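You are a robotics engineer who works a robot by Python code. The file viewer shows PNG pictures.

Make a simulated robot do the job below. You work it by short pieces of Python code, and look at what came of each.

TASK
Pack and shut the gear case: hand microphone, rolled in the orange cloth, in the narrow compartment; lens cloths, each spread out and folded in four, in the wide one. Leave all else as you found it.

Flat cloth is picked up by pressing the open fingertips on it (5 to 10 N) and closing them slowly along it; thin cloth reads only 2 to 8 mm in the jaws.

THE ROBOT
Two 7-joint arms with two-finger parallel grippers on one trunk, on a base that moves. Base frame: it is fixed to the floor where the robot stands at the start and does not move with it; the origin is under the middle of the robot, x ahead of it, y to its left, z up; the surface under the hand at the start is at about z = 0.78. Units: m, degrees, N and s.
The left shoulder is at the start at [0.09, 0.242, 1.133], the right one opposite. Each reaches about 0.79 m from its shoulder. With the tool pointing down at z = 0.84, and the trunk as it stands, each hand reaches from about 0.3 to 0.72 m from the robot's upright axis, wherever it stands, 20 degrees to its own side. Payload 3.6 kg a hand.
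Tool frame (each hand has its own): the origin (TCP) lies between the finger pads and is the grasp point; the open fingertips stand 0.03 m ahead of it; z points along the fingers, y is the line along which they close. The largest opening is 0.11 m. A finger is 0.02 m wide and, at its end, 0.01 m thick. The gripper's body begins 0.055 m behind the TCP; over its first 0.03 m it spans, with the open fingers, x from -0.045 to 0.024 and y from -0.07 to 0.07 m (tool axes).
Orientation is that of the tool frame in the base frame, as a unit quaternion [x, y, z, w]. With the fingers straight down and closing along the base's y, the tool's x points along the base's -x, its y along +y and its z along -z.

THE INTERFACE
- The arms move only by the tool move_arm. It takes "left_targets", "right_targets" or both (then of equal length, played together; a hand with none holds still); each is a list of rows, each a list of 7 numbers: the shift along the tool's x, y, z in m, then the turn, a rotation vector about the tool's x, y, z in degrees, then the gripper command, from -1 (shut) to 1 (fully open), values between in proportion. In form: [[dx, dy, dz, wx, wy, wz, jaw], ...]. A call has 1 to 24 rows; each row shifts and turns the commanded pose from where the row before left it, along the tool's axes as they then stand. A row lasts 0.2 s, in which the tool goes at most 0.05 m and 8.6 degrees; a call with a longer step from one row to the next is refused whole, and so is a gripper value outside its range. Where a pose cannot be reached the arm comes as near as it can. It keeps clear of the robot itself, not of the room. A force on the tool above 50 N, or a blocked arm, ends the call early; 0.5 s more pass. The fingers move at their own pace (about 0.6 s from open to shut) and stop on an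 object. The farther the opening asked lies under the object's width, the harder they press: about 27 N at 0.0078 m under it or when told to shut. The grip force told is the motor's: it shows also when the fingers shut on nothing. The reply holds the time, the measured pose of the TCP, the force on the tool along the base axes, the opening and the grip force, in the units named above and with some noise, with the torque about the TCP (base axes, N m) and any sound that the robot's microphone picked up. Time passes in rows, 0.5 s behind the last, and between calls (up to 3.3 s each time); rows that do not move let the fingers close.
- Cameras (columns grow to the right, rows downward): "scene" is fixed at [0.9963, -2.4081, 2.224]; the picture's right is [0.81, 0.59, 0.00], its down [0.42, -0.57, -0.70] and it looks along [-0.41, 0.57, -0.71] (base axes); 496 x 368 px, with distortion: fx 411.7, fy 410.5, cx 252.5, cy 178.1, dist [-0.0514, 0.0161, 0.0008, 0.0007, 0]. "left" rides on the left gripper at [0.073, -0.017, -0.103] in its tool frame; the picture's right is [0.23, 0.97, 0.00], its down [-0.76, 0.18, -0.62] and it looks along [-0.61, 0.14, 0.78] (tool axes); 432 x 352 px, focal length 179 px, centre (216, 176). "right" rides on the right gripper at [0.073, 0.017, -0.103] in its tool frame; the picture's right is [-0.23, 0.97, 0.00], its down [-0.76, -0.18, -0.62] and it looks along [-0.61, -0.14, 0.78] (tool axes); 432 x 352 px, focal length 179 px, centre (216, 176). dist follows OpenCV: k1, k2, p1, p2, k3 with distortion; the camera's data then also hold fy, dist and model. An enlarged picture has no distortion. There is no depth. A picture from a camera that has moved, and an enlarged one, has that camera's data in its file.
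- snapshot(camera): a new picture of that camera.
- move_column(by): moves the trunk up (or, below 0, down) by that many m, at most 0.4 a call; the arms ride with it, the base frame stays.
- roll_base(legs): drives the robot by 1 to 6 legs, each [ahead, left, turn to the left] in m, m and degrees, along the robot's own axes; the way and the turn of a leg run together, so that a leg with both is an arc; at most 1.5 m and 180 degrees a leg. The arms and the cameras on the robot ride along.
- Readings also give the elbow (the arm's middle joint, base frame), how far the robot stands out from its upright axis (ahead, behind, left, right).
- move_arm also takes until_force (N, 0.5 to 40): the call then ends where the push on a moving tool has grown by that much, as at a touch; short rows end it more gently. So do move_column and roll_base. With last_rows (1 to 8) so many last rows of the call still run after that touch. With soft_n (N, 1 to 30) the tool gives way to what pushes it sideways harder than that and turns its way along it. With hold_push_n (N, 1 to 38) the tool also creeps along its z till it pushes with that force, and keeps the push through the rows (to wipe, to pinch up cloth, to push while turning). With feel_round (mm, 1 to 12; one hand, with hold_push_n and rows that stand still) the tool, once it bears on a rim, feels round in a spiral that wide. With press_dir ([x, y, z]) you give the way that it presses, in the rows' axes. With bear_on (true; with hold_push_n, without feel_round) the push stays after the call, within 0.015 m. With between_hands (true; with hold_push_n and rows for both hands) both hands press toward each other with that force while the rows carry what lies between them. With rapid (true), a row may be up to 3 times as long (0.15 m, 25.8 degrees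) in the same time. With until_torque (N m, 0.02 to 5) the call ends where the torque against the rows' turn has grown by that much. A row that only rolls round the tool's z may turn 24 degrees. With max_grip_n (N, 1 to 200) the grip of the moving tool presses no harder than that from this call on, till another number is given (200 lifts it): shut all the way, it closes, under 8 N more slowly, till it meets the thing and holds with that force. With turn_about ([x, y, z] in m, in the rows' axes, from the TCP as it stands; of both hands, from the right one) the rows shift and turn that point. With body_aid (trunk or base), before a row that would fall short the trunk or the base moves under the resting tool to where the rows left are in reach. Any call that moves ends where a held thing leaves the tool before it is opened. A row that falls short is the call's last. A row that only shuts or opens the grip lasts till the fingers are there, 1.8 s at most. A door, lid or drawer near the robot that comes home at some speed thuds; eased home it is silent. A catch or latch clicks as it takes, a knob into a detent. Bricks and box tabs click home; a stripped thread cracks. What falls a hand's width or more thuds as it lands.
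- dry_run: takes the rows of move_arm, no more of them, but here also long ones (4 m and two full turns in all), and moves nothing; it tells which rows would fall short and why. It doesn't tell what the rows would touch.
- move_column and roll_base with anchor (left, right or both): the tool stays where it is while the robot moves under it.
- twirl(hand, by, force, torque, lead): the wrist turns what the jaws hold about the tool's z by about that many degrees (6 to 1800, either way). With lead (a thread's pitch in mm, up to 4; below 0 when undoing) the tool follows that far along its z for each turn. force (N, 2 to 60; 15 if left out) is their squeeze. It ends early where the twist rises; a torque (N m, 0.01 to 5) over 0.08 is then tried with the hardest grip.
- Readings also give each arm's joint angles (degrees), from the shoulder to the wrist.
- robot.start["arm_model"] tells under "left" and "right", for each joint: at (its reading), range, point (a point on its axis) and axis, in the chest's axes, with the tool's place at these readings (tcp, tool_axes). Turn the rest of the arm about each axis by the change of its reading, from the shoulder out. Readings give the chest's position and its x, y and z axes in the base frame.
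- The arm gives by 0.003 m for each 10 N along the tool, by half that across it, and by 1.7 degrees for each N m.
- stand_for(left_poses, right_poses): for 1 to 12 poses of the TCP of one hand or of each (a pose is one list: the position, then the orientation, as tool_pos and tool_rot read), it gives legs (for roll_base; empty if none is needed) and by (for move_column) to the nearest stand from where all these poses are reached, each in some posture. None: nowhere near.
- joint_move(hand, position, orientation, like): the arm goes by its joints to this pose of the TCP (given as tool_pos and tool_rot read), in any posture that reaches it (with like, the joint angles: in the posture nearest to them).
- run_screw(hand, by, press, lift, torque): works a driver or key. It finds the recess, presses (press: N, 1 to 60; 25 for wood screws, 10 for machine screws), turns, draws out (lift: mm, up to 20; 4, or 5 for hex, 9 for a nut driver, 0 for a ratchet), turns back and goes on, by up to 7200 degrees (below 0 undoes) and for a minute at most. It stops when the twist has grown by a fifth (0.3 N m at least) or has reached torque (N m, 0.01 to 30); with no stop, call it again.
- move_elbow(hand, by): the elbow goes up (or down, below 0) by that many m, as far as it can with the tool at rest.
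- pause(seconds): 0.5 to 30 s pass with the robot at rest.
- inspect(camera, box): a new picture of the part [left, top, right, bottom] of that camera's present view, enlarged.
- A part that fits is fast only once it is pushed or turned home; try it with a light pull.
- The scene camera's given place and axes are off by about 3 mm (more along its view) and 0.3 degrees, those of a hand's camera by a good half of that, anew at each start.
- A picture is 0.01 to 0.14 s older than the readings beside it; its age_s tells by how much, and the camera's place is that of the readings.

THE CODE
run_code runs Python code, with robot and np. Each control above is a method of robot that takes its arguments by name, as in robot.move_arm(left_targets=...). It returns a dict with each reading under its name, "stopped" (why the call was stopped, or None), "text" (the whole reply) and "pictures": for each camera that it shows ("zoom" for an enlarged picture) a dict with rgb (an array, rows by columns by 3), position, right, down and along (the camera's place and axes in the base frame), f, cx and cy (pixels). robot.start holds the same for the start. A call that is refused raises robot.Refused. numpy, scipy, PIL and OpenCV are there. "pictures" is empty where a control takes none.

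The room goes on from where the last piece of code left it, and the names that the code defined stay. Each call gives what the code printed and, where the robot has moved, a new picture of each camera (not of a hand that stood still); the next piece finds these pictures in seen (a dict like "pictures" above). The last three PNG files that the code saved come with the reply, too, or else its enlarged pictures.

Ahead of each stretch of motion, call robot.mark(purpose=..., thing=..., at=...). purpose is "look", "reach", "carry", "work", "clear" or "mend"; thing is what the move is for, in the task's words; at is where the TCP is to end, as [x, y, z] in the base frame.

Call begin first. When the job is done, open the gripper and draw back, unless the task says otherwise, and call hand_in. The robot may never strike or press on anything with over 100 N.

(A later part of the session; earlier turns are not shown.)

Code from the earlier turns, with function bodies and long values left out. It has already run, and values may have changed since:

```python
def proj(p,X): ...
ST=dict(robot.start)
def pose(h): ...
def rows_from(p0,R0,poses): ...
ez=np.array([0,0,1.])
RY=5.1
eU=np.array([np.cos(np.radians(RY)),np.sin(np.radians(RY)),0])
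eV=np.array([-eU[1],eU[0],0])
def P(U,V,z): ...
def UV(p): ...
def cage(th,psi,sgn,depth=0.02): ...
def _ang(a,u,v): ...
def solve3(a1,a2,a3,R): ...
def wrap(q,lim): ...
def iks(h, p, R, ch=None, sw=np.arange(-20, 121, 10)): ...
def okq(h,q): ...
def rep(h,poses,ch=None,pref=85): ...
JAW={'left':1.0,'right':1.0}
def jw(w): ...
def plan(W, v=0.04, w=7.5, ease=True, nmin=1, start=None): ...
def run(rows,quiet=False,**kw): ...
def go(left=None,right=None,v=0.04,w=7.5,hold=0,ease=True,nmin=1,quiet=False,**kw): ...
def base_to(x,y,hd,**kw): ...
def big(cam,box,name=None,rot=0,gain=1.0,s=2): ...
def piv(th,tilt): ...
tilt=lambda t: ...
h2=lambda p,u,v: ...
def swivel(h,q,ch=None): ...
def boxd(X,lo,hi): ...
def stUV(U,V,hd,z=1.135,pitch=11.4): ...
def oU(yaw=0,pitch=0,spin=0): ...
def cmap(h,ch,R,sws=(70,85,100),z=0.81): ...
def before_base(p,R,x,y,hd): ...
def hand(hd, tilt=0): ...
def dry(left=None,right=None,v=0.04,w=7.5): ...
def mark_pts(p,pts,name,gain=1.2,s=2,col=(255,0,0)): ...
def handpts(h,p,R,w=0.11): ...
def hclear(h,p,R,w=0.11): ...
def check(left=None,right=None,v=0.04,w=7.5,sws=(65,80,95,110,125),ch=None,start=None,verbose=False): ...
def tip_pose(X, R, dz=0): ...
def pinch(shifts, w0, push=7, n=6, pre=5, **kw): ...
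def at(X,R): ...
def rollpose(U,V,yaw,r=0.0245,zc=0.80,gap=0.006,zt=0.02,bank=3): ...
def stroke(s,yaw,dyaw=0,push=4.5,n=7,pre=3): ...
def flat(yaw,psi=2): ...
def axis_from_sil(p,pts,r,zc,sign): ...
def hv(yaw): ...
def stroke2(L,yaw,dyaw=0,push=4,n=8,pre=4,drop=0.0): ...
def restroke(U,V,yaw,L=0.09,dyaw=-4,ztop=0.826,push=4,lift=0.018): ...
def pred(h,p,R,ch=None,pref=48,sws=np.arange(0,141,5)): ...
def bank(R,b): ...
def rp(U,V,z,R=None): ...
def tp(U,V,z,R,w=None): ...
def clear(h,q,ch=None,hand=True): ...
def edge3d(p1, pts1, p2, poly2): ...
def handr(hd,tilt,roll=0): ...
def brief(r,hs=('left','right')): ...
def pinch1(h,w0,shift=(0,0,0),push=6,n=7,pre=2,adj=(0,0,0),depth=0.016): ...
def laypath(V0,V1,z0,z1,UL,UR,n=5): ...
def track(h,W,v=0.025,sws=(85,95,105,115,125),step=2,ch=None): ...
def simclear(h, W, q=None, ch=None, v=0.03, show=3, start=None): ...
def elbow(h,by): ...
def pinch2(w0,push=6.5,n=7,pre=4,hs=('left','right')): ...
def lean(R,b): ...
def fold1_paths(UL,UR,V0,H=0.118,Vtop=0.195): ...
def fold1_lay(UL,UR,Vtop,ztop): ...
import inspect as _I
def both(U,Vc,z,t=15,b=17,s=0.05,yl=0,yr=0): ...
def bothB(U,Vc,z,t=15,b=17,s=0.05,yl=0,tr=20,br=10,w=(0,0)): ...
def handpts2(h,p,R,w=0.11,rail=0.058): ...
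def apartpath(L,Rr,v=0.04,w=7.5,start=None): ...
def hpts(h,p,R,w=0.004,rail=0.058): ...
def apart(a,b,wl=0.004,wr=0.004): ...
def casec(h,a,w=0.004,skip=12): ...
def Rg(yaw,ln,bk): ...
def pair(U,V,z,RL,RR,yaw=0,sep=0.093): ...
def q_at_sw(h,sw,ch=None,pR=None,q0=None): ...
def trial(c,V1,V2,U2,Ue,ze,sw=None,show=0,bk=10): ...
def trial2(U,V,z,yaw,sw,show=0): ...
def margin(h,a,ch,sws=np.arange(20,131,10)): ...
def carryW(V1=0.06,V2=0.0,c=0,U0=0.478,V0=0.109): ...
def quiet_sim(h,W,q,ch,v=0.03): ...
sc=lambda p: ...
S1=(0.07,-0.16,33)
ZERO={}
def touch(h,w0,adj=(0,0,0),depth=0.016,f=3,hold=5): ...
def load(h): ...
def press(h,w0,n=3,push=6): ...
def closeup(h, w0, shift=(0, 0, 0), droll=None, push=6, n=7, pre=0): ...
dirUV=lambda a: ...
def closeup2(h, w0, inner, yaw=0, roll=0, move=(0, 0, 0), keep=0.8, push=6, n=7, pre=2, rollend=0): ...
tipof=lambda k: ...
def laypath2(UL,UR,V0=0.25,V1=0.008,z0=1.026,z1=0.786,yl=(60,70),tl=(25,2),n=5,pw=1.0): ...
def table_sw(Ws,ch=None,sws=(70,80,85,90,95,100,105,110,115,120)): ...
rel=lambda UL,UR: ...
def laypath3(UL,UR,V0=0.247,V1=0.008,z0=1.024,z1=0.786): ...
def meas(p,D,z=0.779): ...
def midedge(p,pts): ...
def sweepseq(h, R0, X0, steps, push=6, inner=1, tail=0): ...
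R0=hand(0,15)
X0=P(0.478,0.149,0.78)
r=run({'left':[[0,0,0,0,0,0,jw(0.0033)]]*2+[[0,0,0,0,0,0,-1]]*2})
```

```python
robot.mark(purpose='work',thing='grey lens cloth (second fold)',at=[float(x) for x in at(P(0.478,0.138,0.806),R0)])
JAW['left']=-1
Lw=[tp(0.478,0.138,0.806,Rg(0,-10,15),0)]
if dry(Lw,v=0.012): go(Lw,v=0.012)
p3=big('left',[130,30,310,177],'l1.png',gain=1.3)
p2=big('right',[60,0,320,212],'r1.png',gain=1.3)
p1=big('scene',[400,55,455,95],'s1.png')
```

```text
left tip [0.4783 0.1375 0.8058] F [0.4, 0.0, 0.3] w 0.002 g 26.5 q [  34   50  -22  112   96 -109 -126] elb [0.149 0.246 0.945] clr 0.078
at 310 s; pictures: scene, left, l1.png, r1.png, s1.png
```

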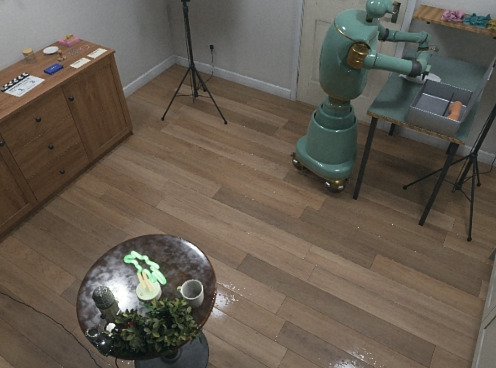

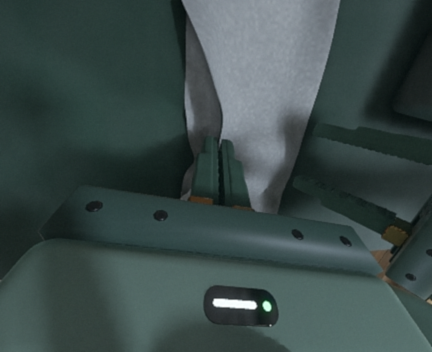

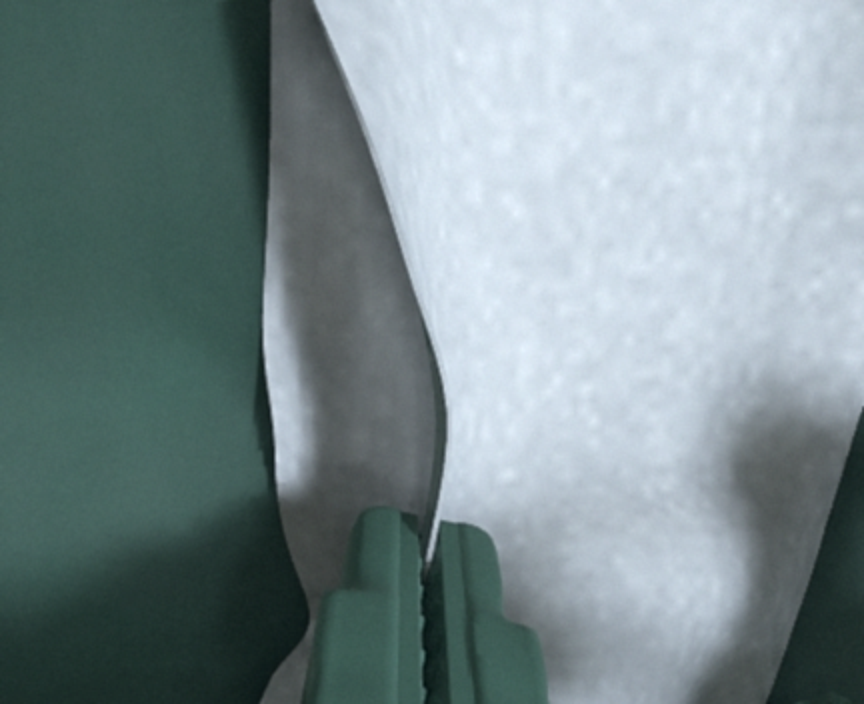

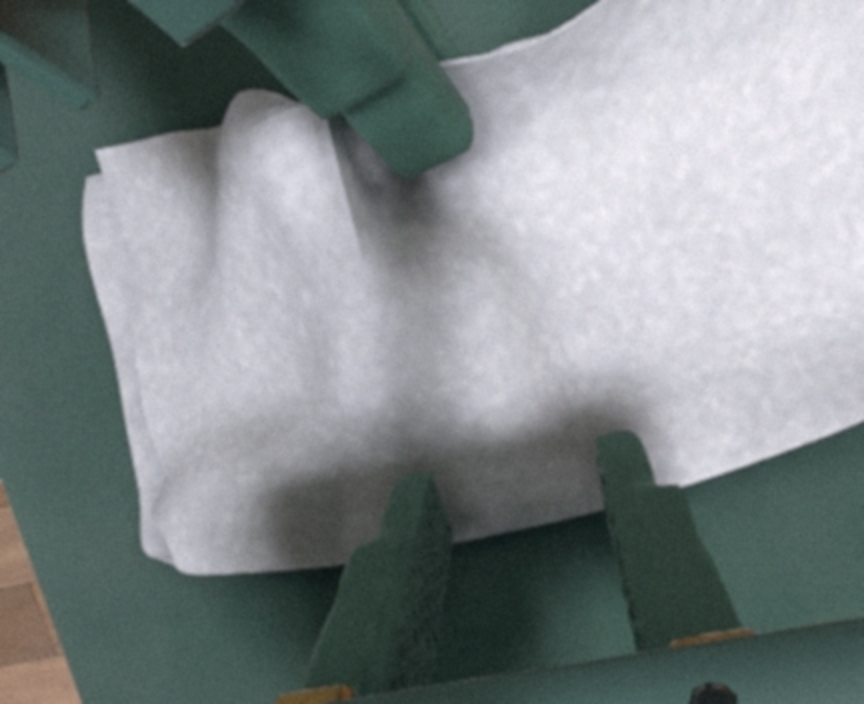

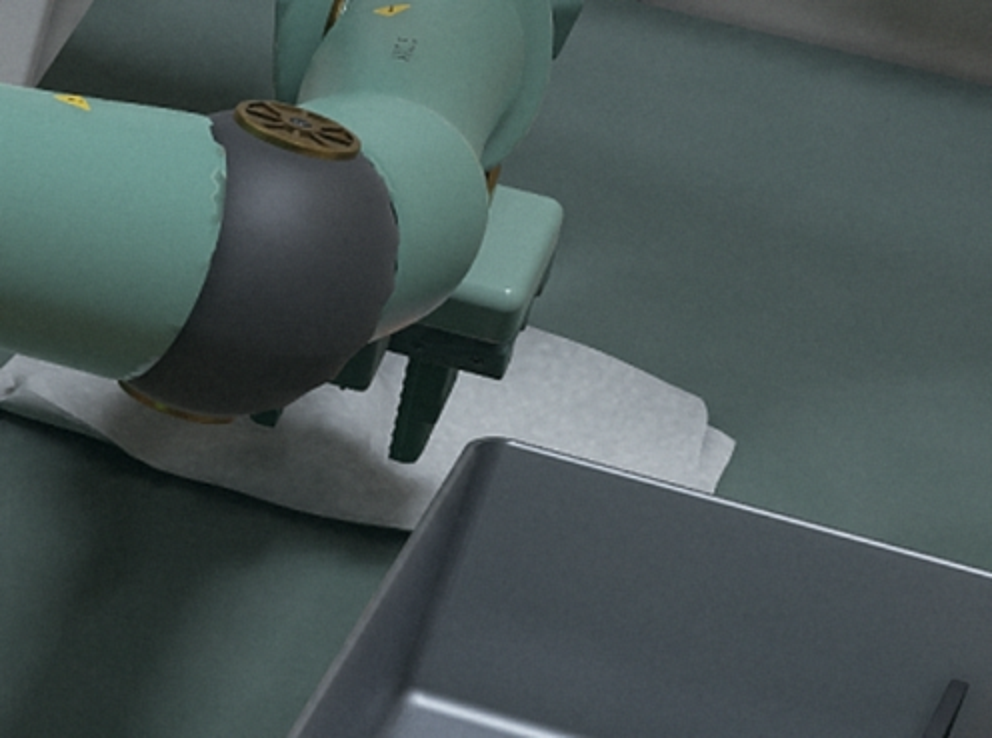

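```python
D=meas(p3,dict(a=(270,200),b=(263,340),c=(278,490),d=(295,570),e=(308,620),f=(280,668),g=(262,700),spine=(815,580,0.786)),0.778)
```

```text
a [0.53  0.167 0.778];  b [0.508 0.165 0.778];  c [0.481 0.16  0.778];  d [0.465 0.154 0.778];  e [0.455 0.15  0.778];  f [0.443 0.155 0.778];  g [0.435 0.158 0.778];  spine [0.479 0.037 0.786];
at 310 s; pictures: none, as the robot has not moved
```

```python
pa=big('left',[150,90,260,215],'a.png',gain=2.0)
pb=big('left',[150,0,300,122],'b.png',gain=1.5)
```

```text
at 310 s; pictures: a.png, b.png
```

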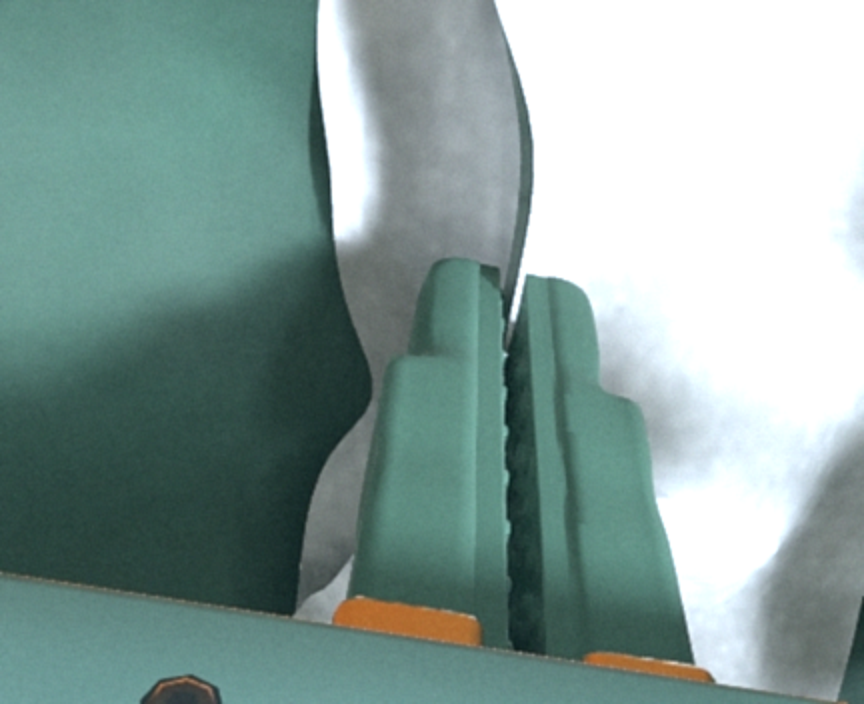

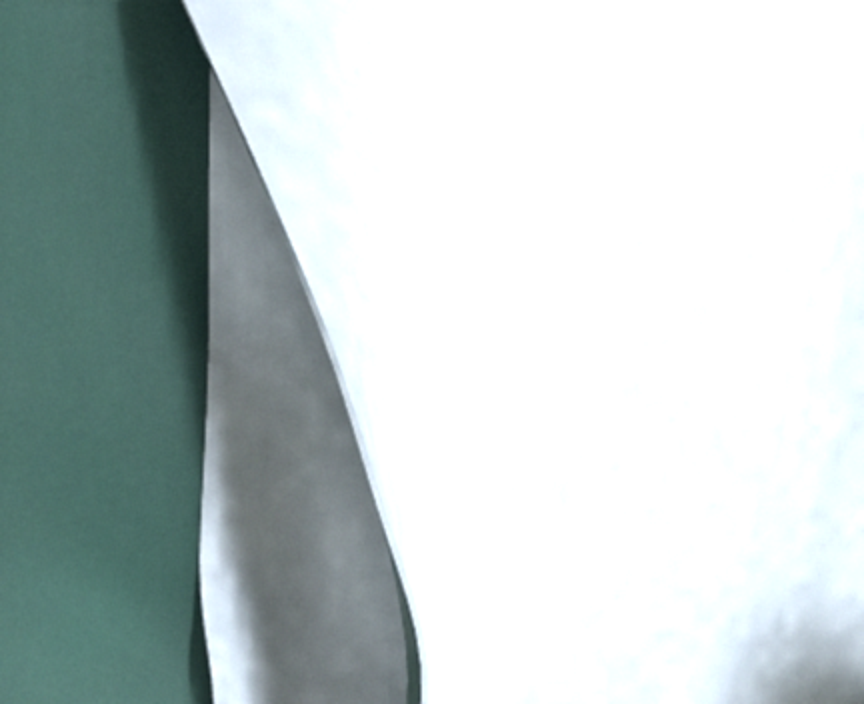

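```python
robot.mark(purpose='mend',thing='grey lens cloth',at=[float(x) for x in at(P(0.478,0.138,0.785),R0)])
Rk=handr(0,15,-1.6)
Lw=[tp(0.478,0.118,0.79,Rk,0),tp(0.478,0.116,0.785,Rk,0)]
Lo=[tp(0.478,0.121,0.785,Rk,0.012),tp(0.478,0.128,0.786,Rk,0.024),tp(0.478,0.138,0.787,Rk,0.030)]
print(apart(Lw[-1],pose('right'),0.004,0.04))
if dry(Lw+Lo,v=0.012):
    go(Lw,v=0.012,quiet=True);go(Lo,v=0.006,ease=False)
p3=big('left',[130,30,310,177],'l1.png',gain=1.3)
p2=big('right',[60,0,320,212],'r1.png',gain=1.3)
```

```text
0.024457676716965304
  left tip [0.4779 0.138  0.7863] F [0.2, -0.2, -0.3] w 0.03 g 0.0 q [  34   48  -28  114   86 -111 -120] elb [0.154 0.239 0.939] clr 0.100
at 312 s; pictures: scene, left, l1.png, r1.png
```

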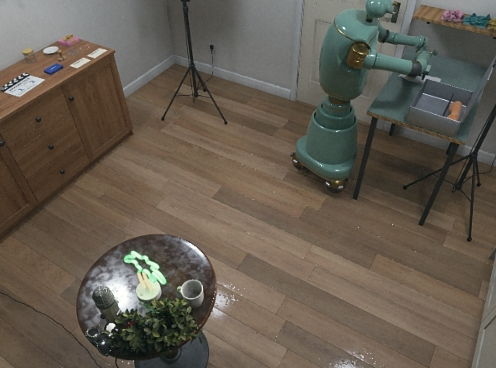

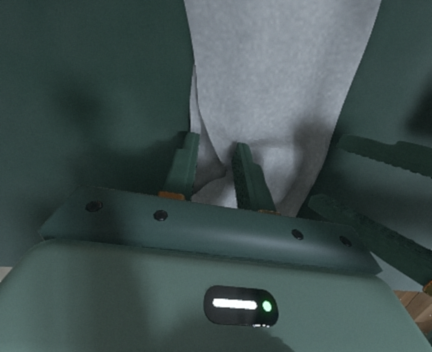

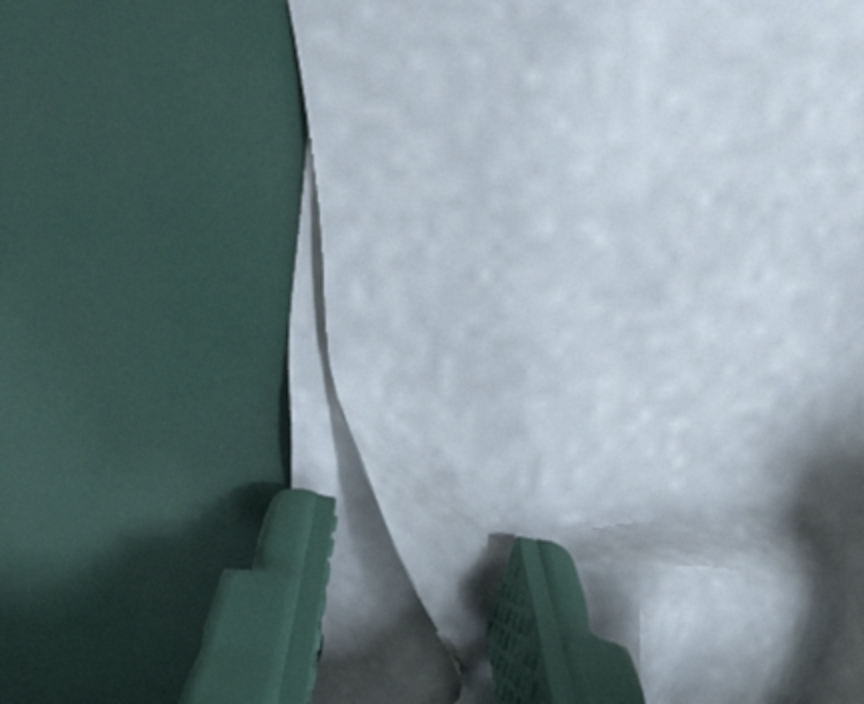

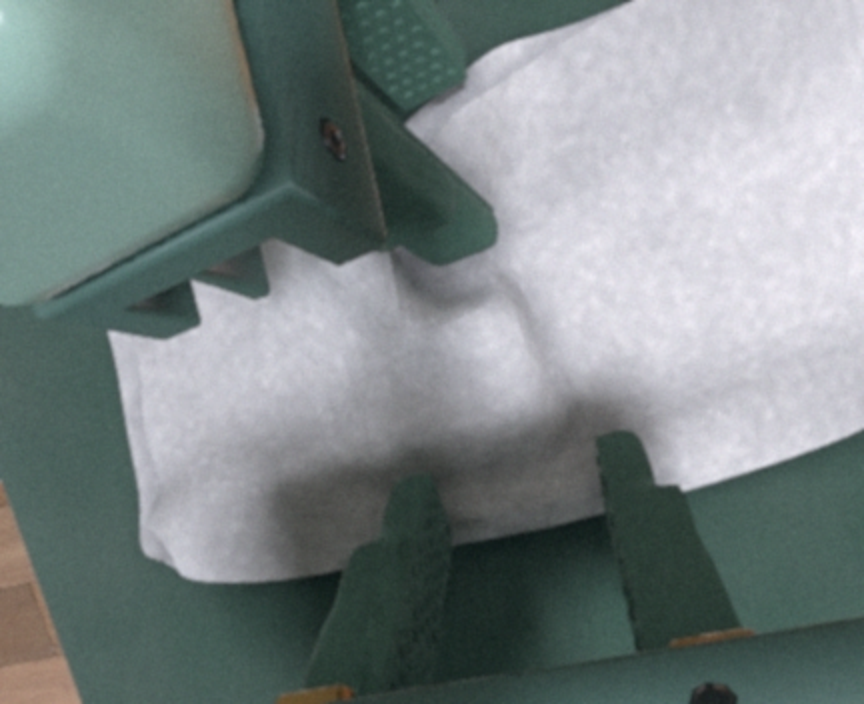

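```python
meas(p3,dict(low0=(289,380,.779),low1=(291,485,.778),low2=(320,652,.780),top0=(335,390,.782),top1=(375,500,.782),top2=(410,585,.782),top3=(437,632,.782),top4=(462,680,.783)))
p,R=pose('left')
for s in(-1,1):
    X=p+R.apply([-0.009,s*0.015,0.03]);Y=X.copy();Y[2]=0.779;print(np.round(UV(X),4),np.round(np.array(proj(p3,Y))*2))
pa=big('left',[170,120,260,200],'a.png',gain=1.8)
```

```text
low0 [0.501 0.164 0.779];  low1 [0.484 0.161 0.778];  low2 [0.454 0.151 0.78 ];  top0 [0.502 0.157 0.782];  top1 [0.485 0.146 0.782];  top2 [0.471 0.137 0.782];  top3 [0.463 0.13  0.782];  top4 [0.455 0.123 0.783];
[0.4692 0.1529 0.7836] [322. 574.]
[0.4691 0.123  0.7844] [477. 604.]
at 312 s; pictures: a.png
```

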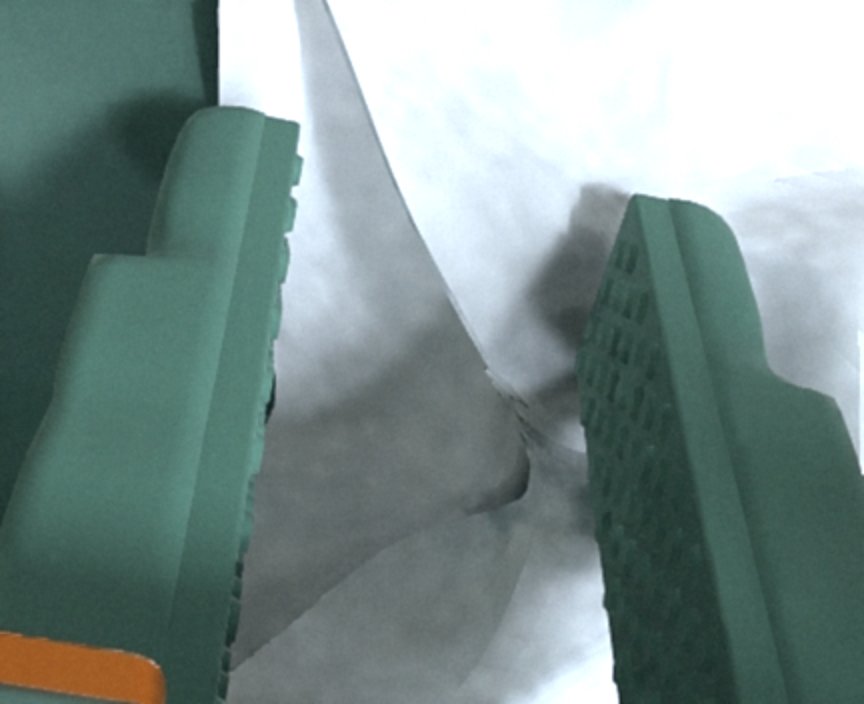

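```python
R0=hand(18,15);Rk=handr(18,15,-1.4)
go([tp(0.4845,0.1405,0.7865,Rk,0.030)],v=0.01,hold=2,quiet=True)
touch('left',0.030,depth=0.012);press('left',0.030,n=4);y=load('left');print(ST['left_torque'],ST['left_force'],ZERO['left'])
print(np.round(pose('left')[1].apply([0,1,0])@np.c_[eU,eV,ez],3))
p3=big('left',[160,100,280,200],'l1.png',gain=1.3)
```

```text
STOPPED: stopped in row 3 (left hand): the force on the tool changed by as much as was asked; the commanded pose now li
  left tip [0.4845 0.1402 0.7797] F [-0.3, 0.5, 0.4] w 0.03 g 0.0 q [  36   45  -31  113   82 -115  -99] elb [0.165 0.23  0.931] clr 0.114
  F tool [ 1.8 -0.5 -6.5] T [-0.005 -0.     0.019] load at tool y = 0.0031 (fingers at +-0.0190) tip [0.4849 0.1403 0.7792]
[0.04, 0.03, -0.01] [0.2, 0.3, 6.3] (array([ 0.4, -0.3, -0.4]), array([0.04, 0.03, 0.01]))
[ 0.309 -0.951  0.021]
at 316 s; pictures: scene, left, l1.png
```

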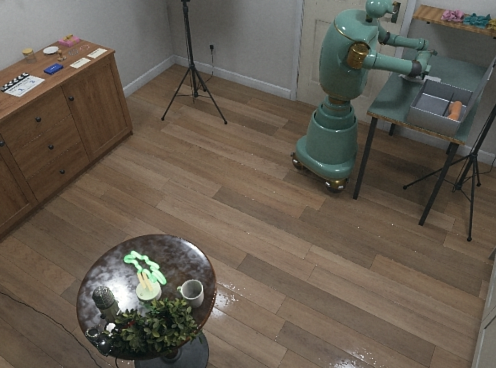

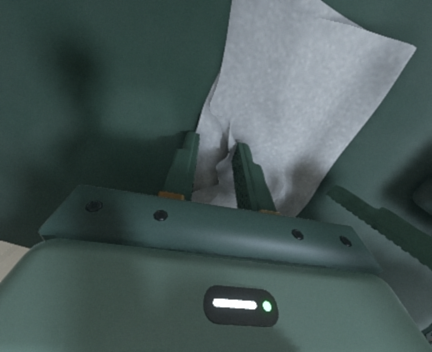

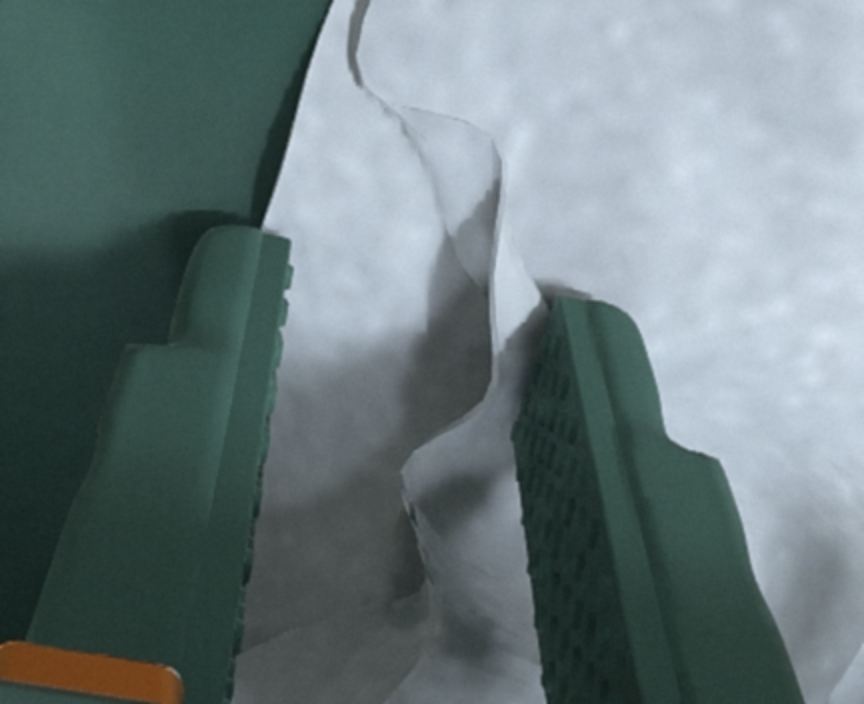

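```python
p,R=pose('left');X0=p+R.apply([0,0.015,0.03])
sweepseq('left',R0,X0,[(0.026,0,1.5),(0.022,0,1.7),(0.018,0,1.9),(0.014,0,2.2),(0.010,0,2.6),(0,0,3.2)],tail=3,push=7)
load('left')
p3=big('left',[160,100,280,200],'l1.png',gain=1.3)
p2=big('right',[100,0,260,130],'r1.png',gain=1.3)
```

```text
left tip [0.4887 0.1276 0.7791] F [-1.2, 3.0, 6.8] w 0.002 g 7.5 q [  36   44  -31  113   82 -114  -99] elb [0.17  0.227 0.928] clr 0.119
  F tool [ 1.7 -3.3 -7.2] T [0.063 0.049 0.019] load at tool y = 0.0050 (fingers at +-0.0050) tip [0.4887 0.1276 0.7791]
at 318 s; pictures: scene, left, l1.png, r1.png
```

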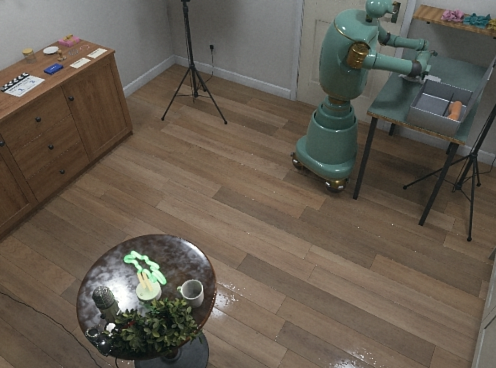

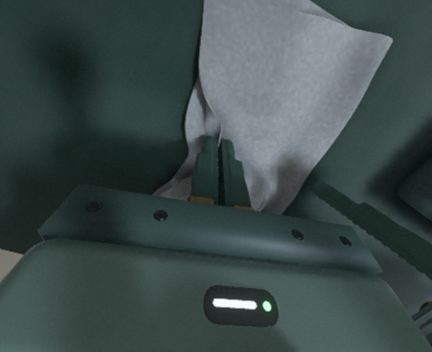

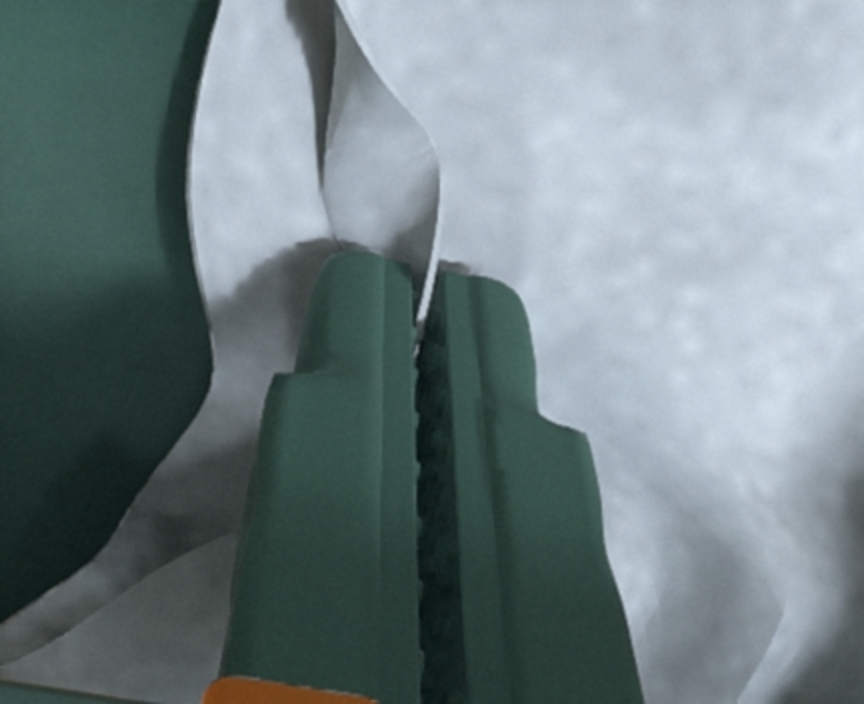

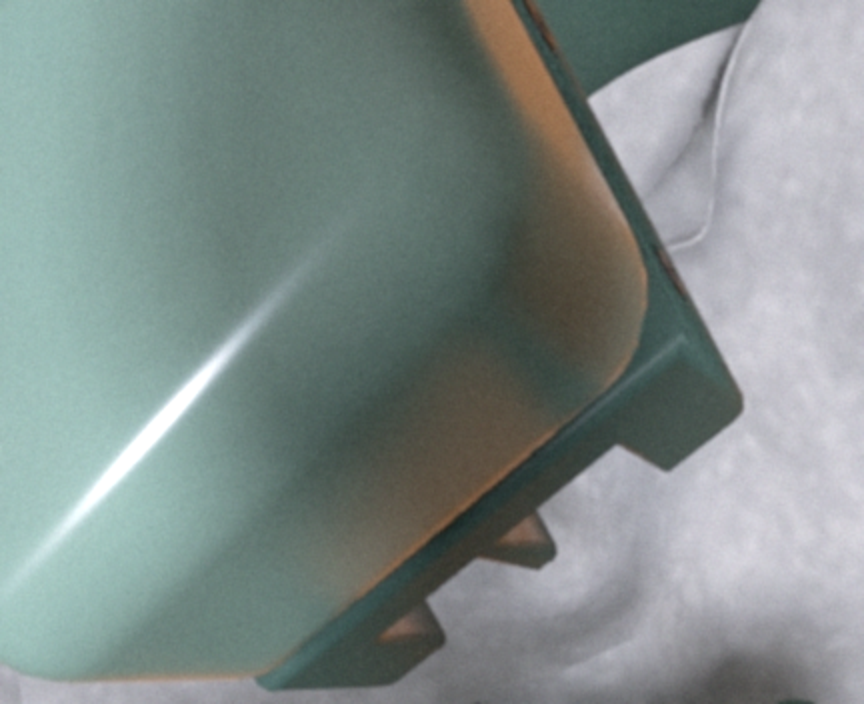

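```python
p,R=pose('left');d=R.inv().apply(eV*0.013-eU*0.004)/4
robot.mark(purpose='mend',thing='grey lens cloth',at=[float(x) for x in at(P(0.48,0.158,0.795),Rg(90,-9,0))])
run({'left':[[*map(float,d),0,0,0,-1] for _ in range(4)]},hold_push_n=4,press_dir=[float(x) for x in R.inv().apply([0,0,-1])])
Rk=handr(14,15,-1)
Lw=[tp(0.483,0.143,0.784,Rk,0),tp(0.481,0.148,0.7835,Rk,0),tp(0.481,0.156,0.783,Rk,0.014),tp(0.481,0.172,0.7835,Rk,0.018),tp(0.481,0.182,0.79,Rk,0.02)]
go(Lw,v=0.006,ease=False)
p3=big('left',[130,30,310,177],'l1.png',gain=1.3)
p2=big('right',[30,0,400,300],'r1.png',gain=1.3)
```

```text
left tip [0.4855 0.1383 0.7791] F [0.9, -1.4, 4.1] w 0.0022 g 7.3 q [  35   46  -30  113   82 -113 -101] elb [0.162 0.232 0.932] clr 0.111
  left tip [0.4801 0.1831 0.7882] F [-0.1, 0.4, 0.2] w 0.0202 g 0.0 q [  35   51  -27  110   85 -110 -111] elb [0.149 0.25  0.951] clr 0.082
at 321 s; pictures: scene, left, l1.png, r1.png
```

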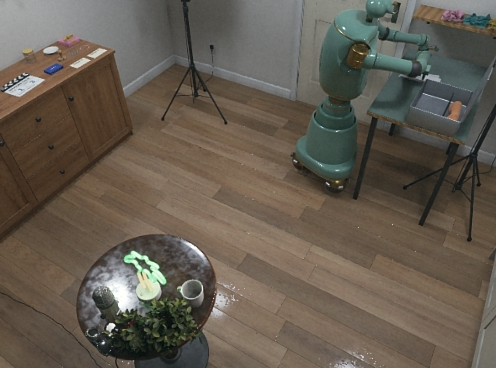

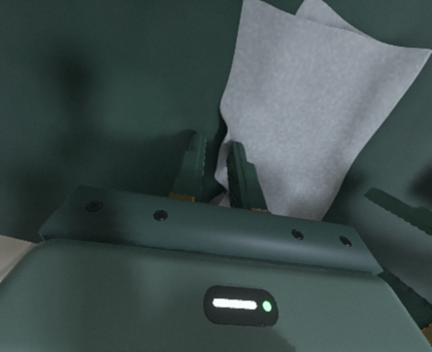

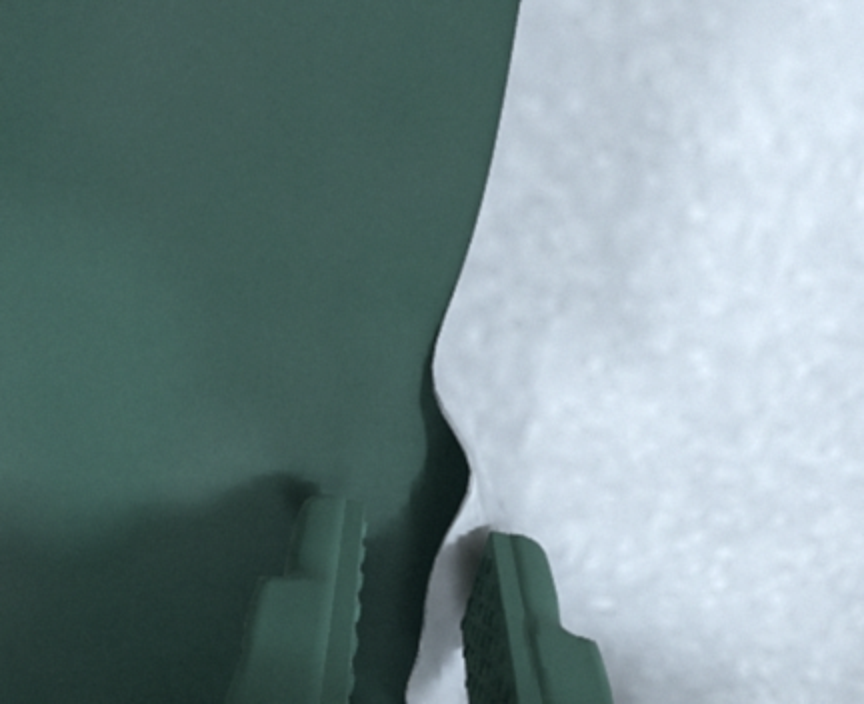

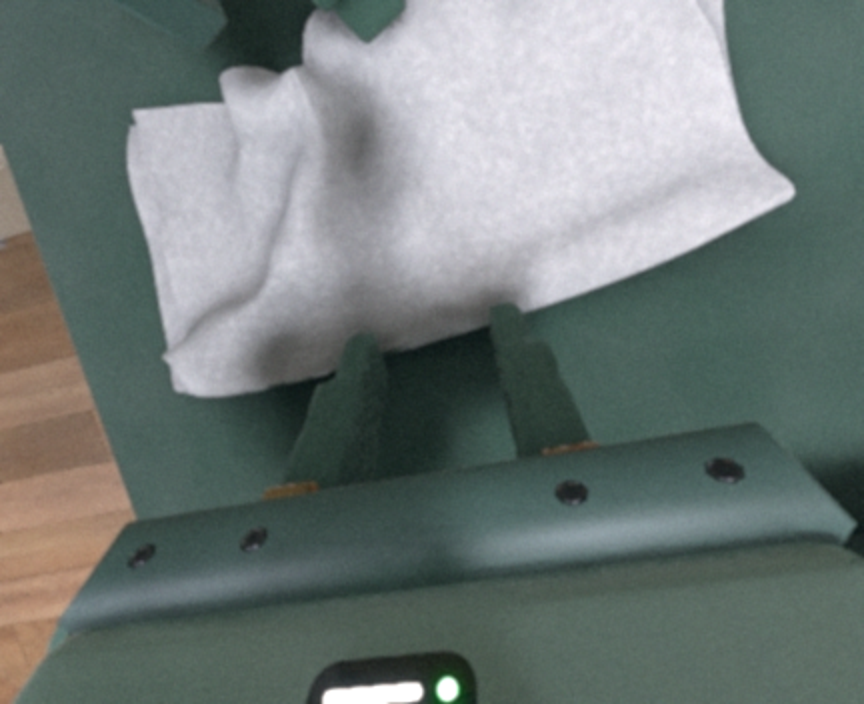

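```python
Rk=hand(0,15)
go([tp(0.465,0.185,0.812,hand(8,15),0.016)],v=0.025,quiet=True)
X=P(S1[0],S1[1],0);r=base_to(X[0],X[1],S1[2]+RY,anchor='both')
Lw=[tp(0.41,0.17,0.822,hand(3,15),0.012),tp(0.368,0.15,0.818,Rk,0.01)]
Rw=[tp(0.53,0.085,0.83,hand(48,20),0.024),tp(0.578,0.15,0.82,Rk,0.01)]
m=apartpath(Lw,Rw,v=0.03,w=8.3);s,q2=quiet_sim('left',Lw,None,None);print(s)
rows,PO=plan({'left':Lw,'right':Rw},0.03,8.3);cm=min(casec('right',k,0.04) for k in PO['right']);print('case',cm)
if m>0.02 and cm>0.015 and float(s.split()[3])>=19 and dry(Lw,Rw,v=0.03):
    go(Lw,Rw,v=0.03,w=8.3)
p1=big('scene',[390,45,465,105],'s1.png')
p3=big('left',[60,0,432,300],'l1.png',gain=1.3)
p2=big('right',[60,20,432,320],'r1.png',gain=1.3)
```

```text
left tip [0.4662 0.1842 0.8126] F [-0.4, 0.1, 0.4] w 0.0162 g 0.0 q [  55   18  -51  103   85 -128 -102] elb [0.158 0.277 0.925] clr 0.071
  right tip [0.4816 0.0478 0.8119] F [-0.1, 0.0, -0.2] w 0.0398 g 0.0 q [  94   38 -106  120 -140   60   21] elb [ 0.59  -0.312  1.087] 
[0.0843, -0.1508, 38.4] [0.58, 0.29, 0.39, 0.48]
apart [0.063 0.066 0.048 0.04  0.046 0.047 0.045 0.05  0.046 0.029 0.038 0.046]
left min clearance 68 mm max err 0.000 end swivel 64
case 0.028215917490426297
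  left tip [0.3674 0.1507 0.8185] F [-0.4, 0.0, 0.4] w 0.0104 g 0.0 q [  49   30  -54  128   93 -132  -94] elb [0.094 0.307 0.919] clr 0.087
  right tip [0.5774 0.1504 0.8203] F [-0.2, 0.1, 0.1] w 0.0109 g 0.2 q [  93    3  -96   67 -141  100   69] elb [ 0.532 -0.136  1.081]
at 329 s; pictures: scene, right, left, s1.png, l1.png, r1.png
```

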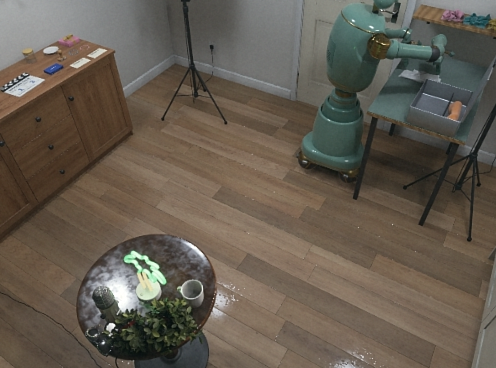

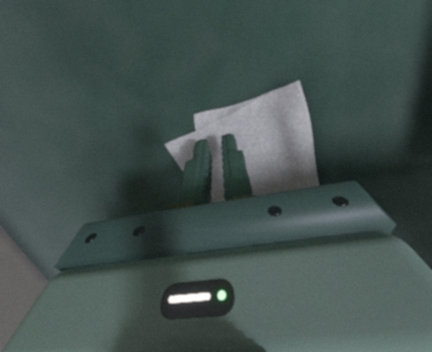

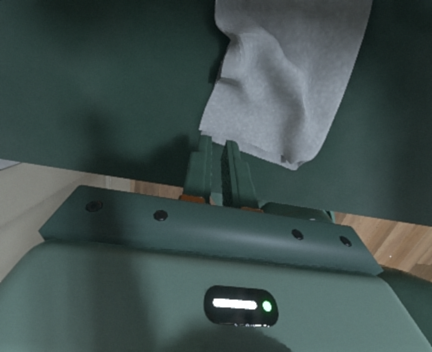

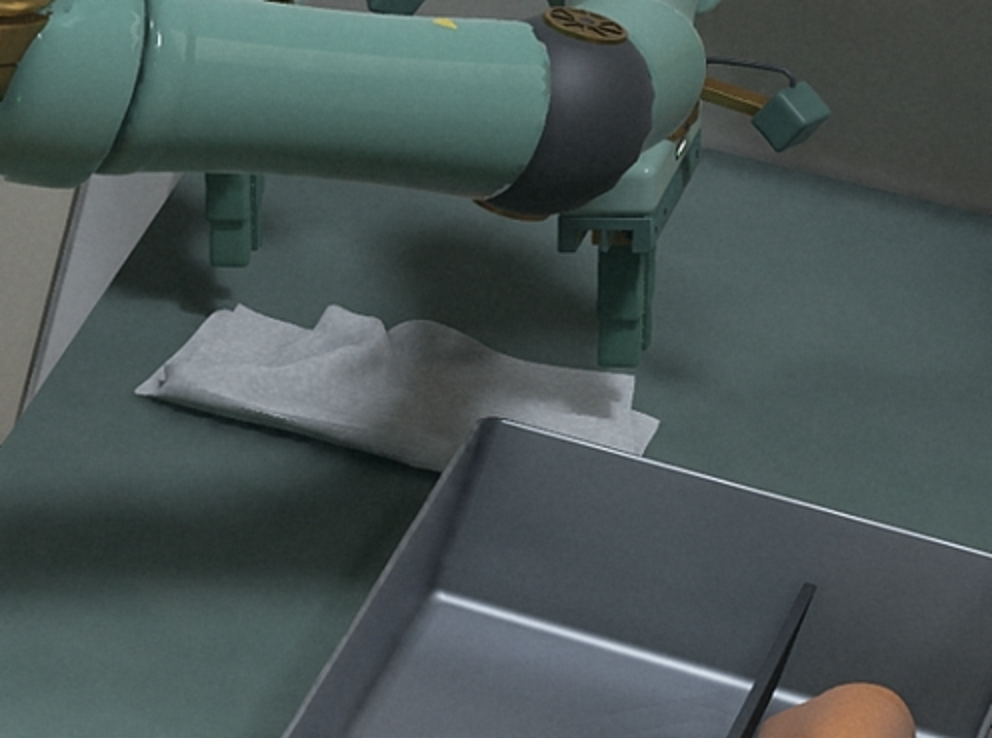

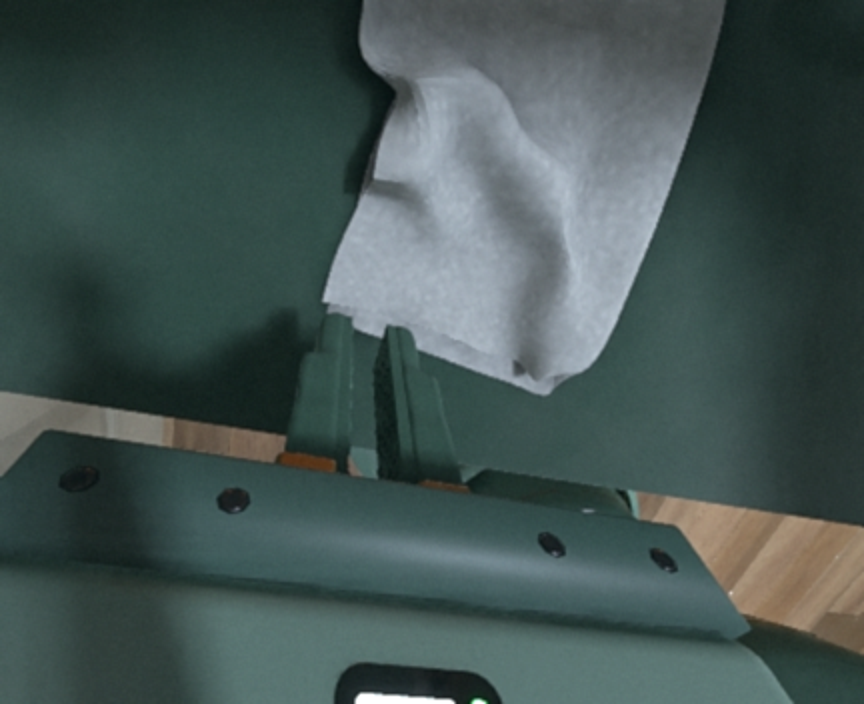

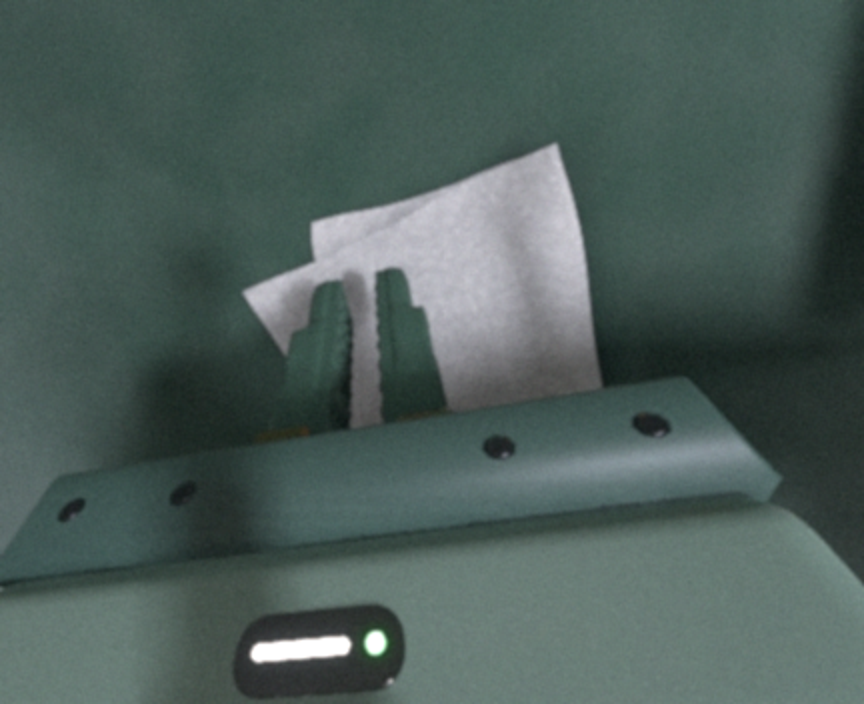

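```python
meas(p3,dict(topL=(323,302,.78),lowL=(335,318,.778),spL=(546,395,.78),spL2=(590,368,.786),e=(362,40,.785),sp=(700,110,.786)))
meas(p2,dict(topR=(243,291,.78),lowR=(312,222,.778),spR=(556,143,.784),sp2=(600,380,.786),te=(288,355,.78)))
meas(p1,dict(topL=(238,304),lowL=(215,310),spL=(135,393),topR=(634,376),lowR=(659,421),w1=(332,305,0.79),w2=(420,321,0.786),e=(510,358)),0.78)
```

```text
topL [0.371 0.167 0.78 ];  lowL [0.365 0.161 0.778];  spL [0.349 0.05  0.78 ];  spL2 [0.368 0.039 0.786];  e [0.462 0.17  0.785];  sp [0.472 0.042 0.786];
  topR [0.583 0.209 0.78 ];  lowR [0.605 0.17  0.778];  spR [0.613 0.069 0.784];  sp2 [0.509 0.053 0.786];  te [0.547 0.198 0.78 ];
  topL [0.371 0.17  0.78 ];  lowL [0.361 0.157 0.78 ];  spL [0.349 0.047 0.78 ];  topR [0.581 0.202 0.78 ];  lowR [0.604 0.161 0.78 ];  w1 [0.419 0.176 0.79 ];  w2 [0.465 0.191 0.786];  e [0.518 0.187 0.78 ];
at 329 s; pictures: none, as the robot has not moved
```

```python
def drag2(A,B,Rk,push=3.5,n=6,w=0.008,pre=4):
    j=jw(w);rows={}
    for h,d in(('left',A),('right',B)):
        if d is None: continue
        dl=pose(h)[1].inv().apply(d[0]*eU+d[1]*eV)/n;rows[h]=[[0,0,0,0,0,0,j]]*pre+[[*map(float,dl),0,0,0,j] for _ in range(n)]
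    return run(rows,hold_push_n=push,press_dir=[float(x) for x in Rk.inv().apply([0,0,-1])])
Lw=[tp(0.391,0.146,0.786,Rk,0.008)];Rw=[tp(0.573,0.158,0.786,Rk,0.008)]
robot.mark(purpose='mend',thing='grey lens cloth',at=[float(x) for x in at(P(0.598,0.107,0.781),Rk)])
go(Lw,Rw,v=0.02,quiet=True)
drag2((-0.018,-0.018),(0.025,-0.051),Rk,n=7)
p1=big('scene',[390,45,465,105],'s1.png')
p3=big('left',[60,0,432,300],'l1.png',gain=1.3)
p2=big('right',[30,20,400,320],'r1.png',gain=1.3)
```

```text
left tip [0.3727 0.1276 0.7812] F [0.9, 1.8, 4.0] w 0.0078 g 0.0 q [  44   26  -56  124   82 -128  -99] elb [0.09  0.279 0.893] clr 0.125
  right tip [0.5969 0.1073 0.7813] F [-1.5, 1.6, 3.4] w 0.0081 g 0.0 q [  89   11  -97   74 -143   96   72] elb [ 0.551 -0.175  1.06 ]
at 334 s; pictures: scene, right, left, s1.png, l1.png, r1.png
```

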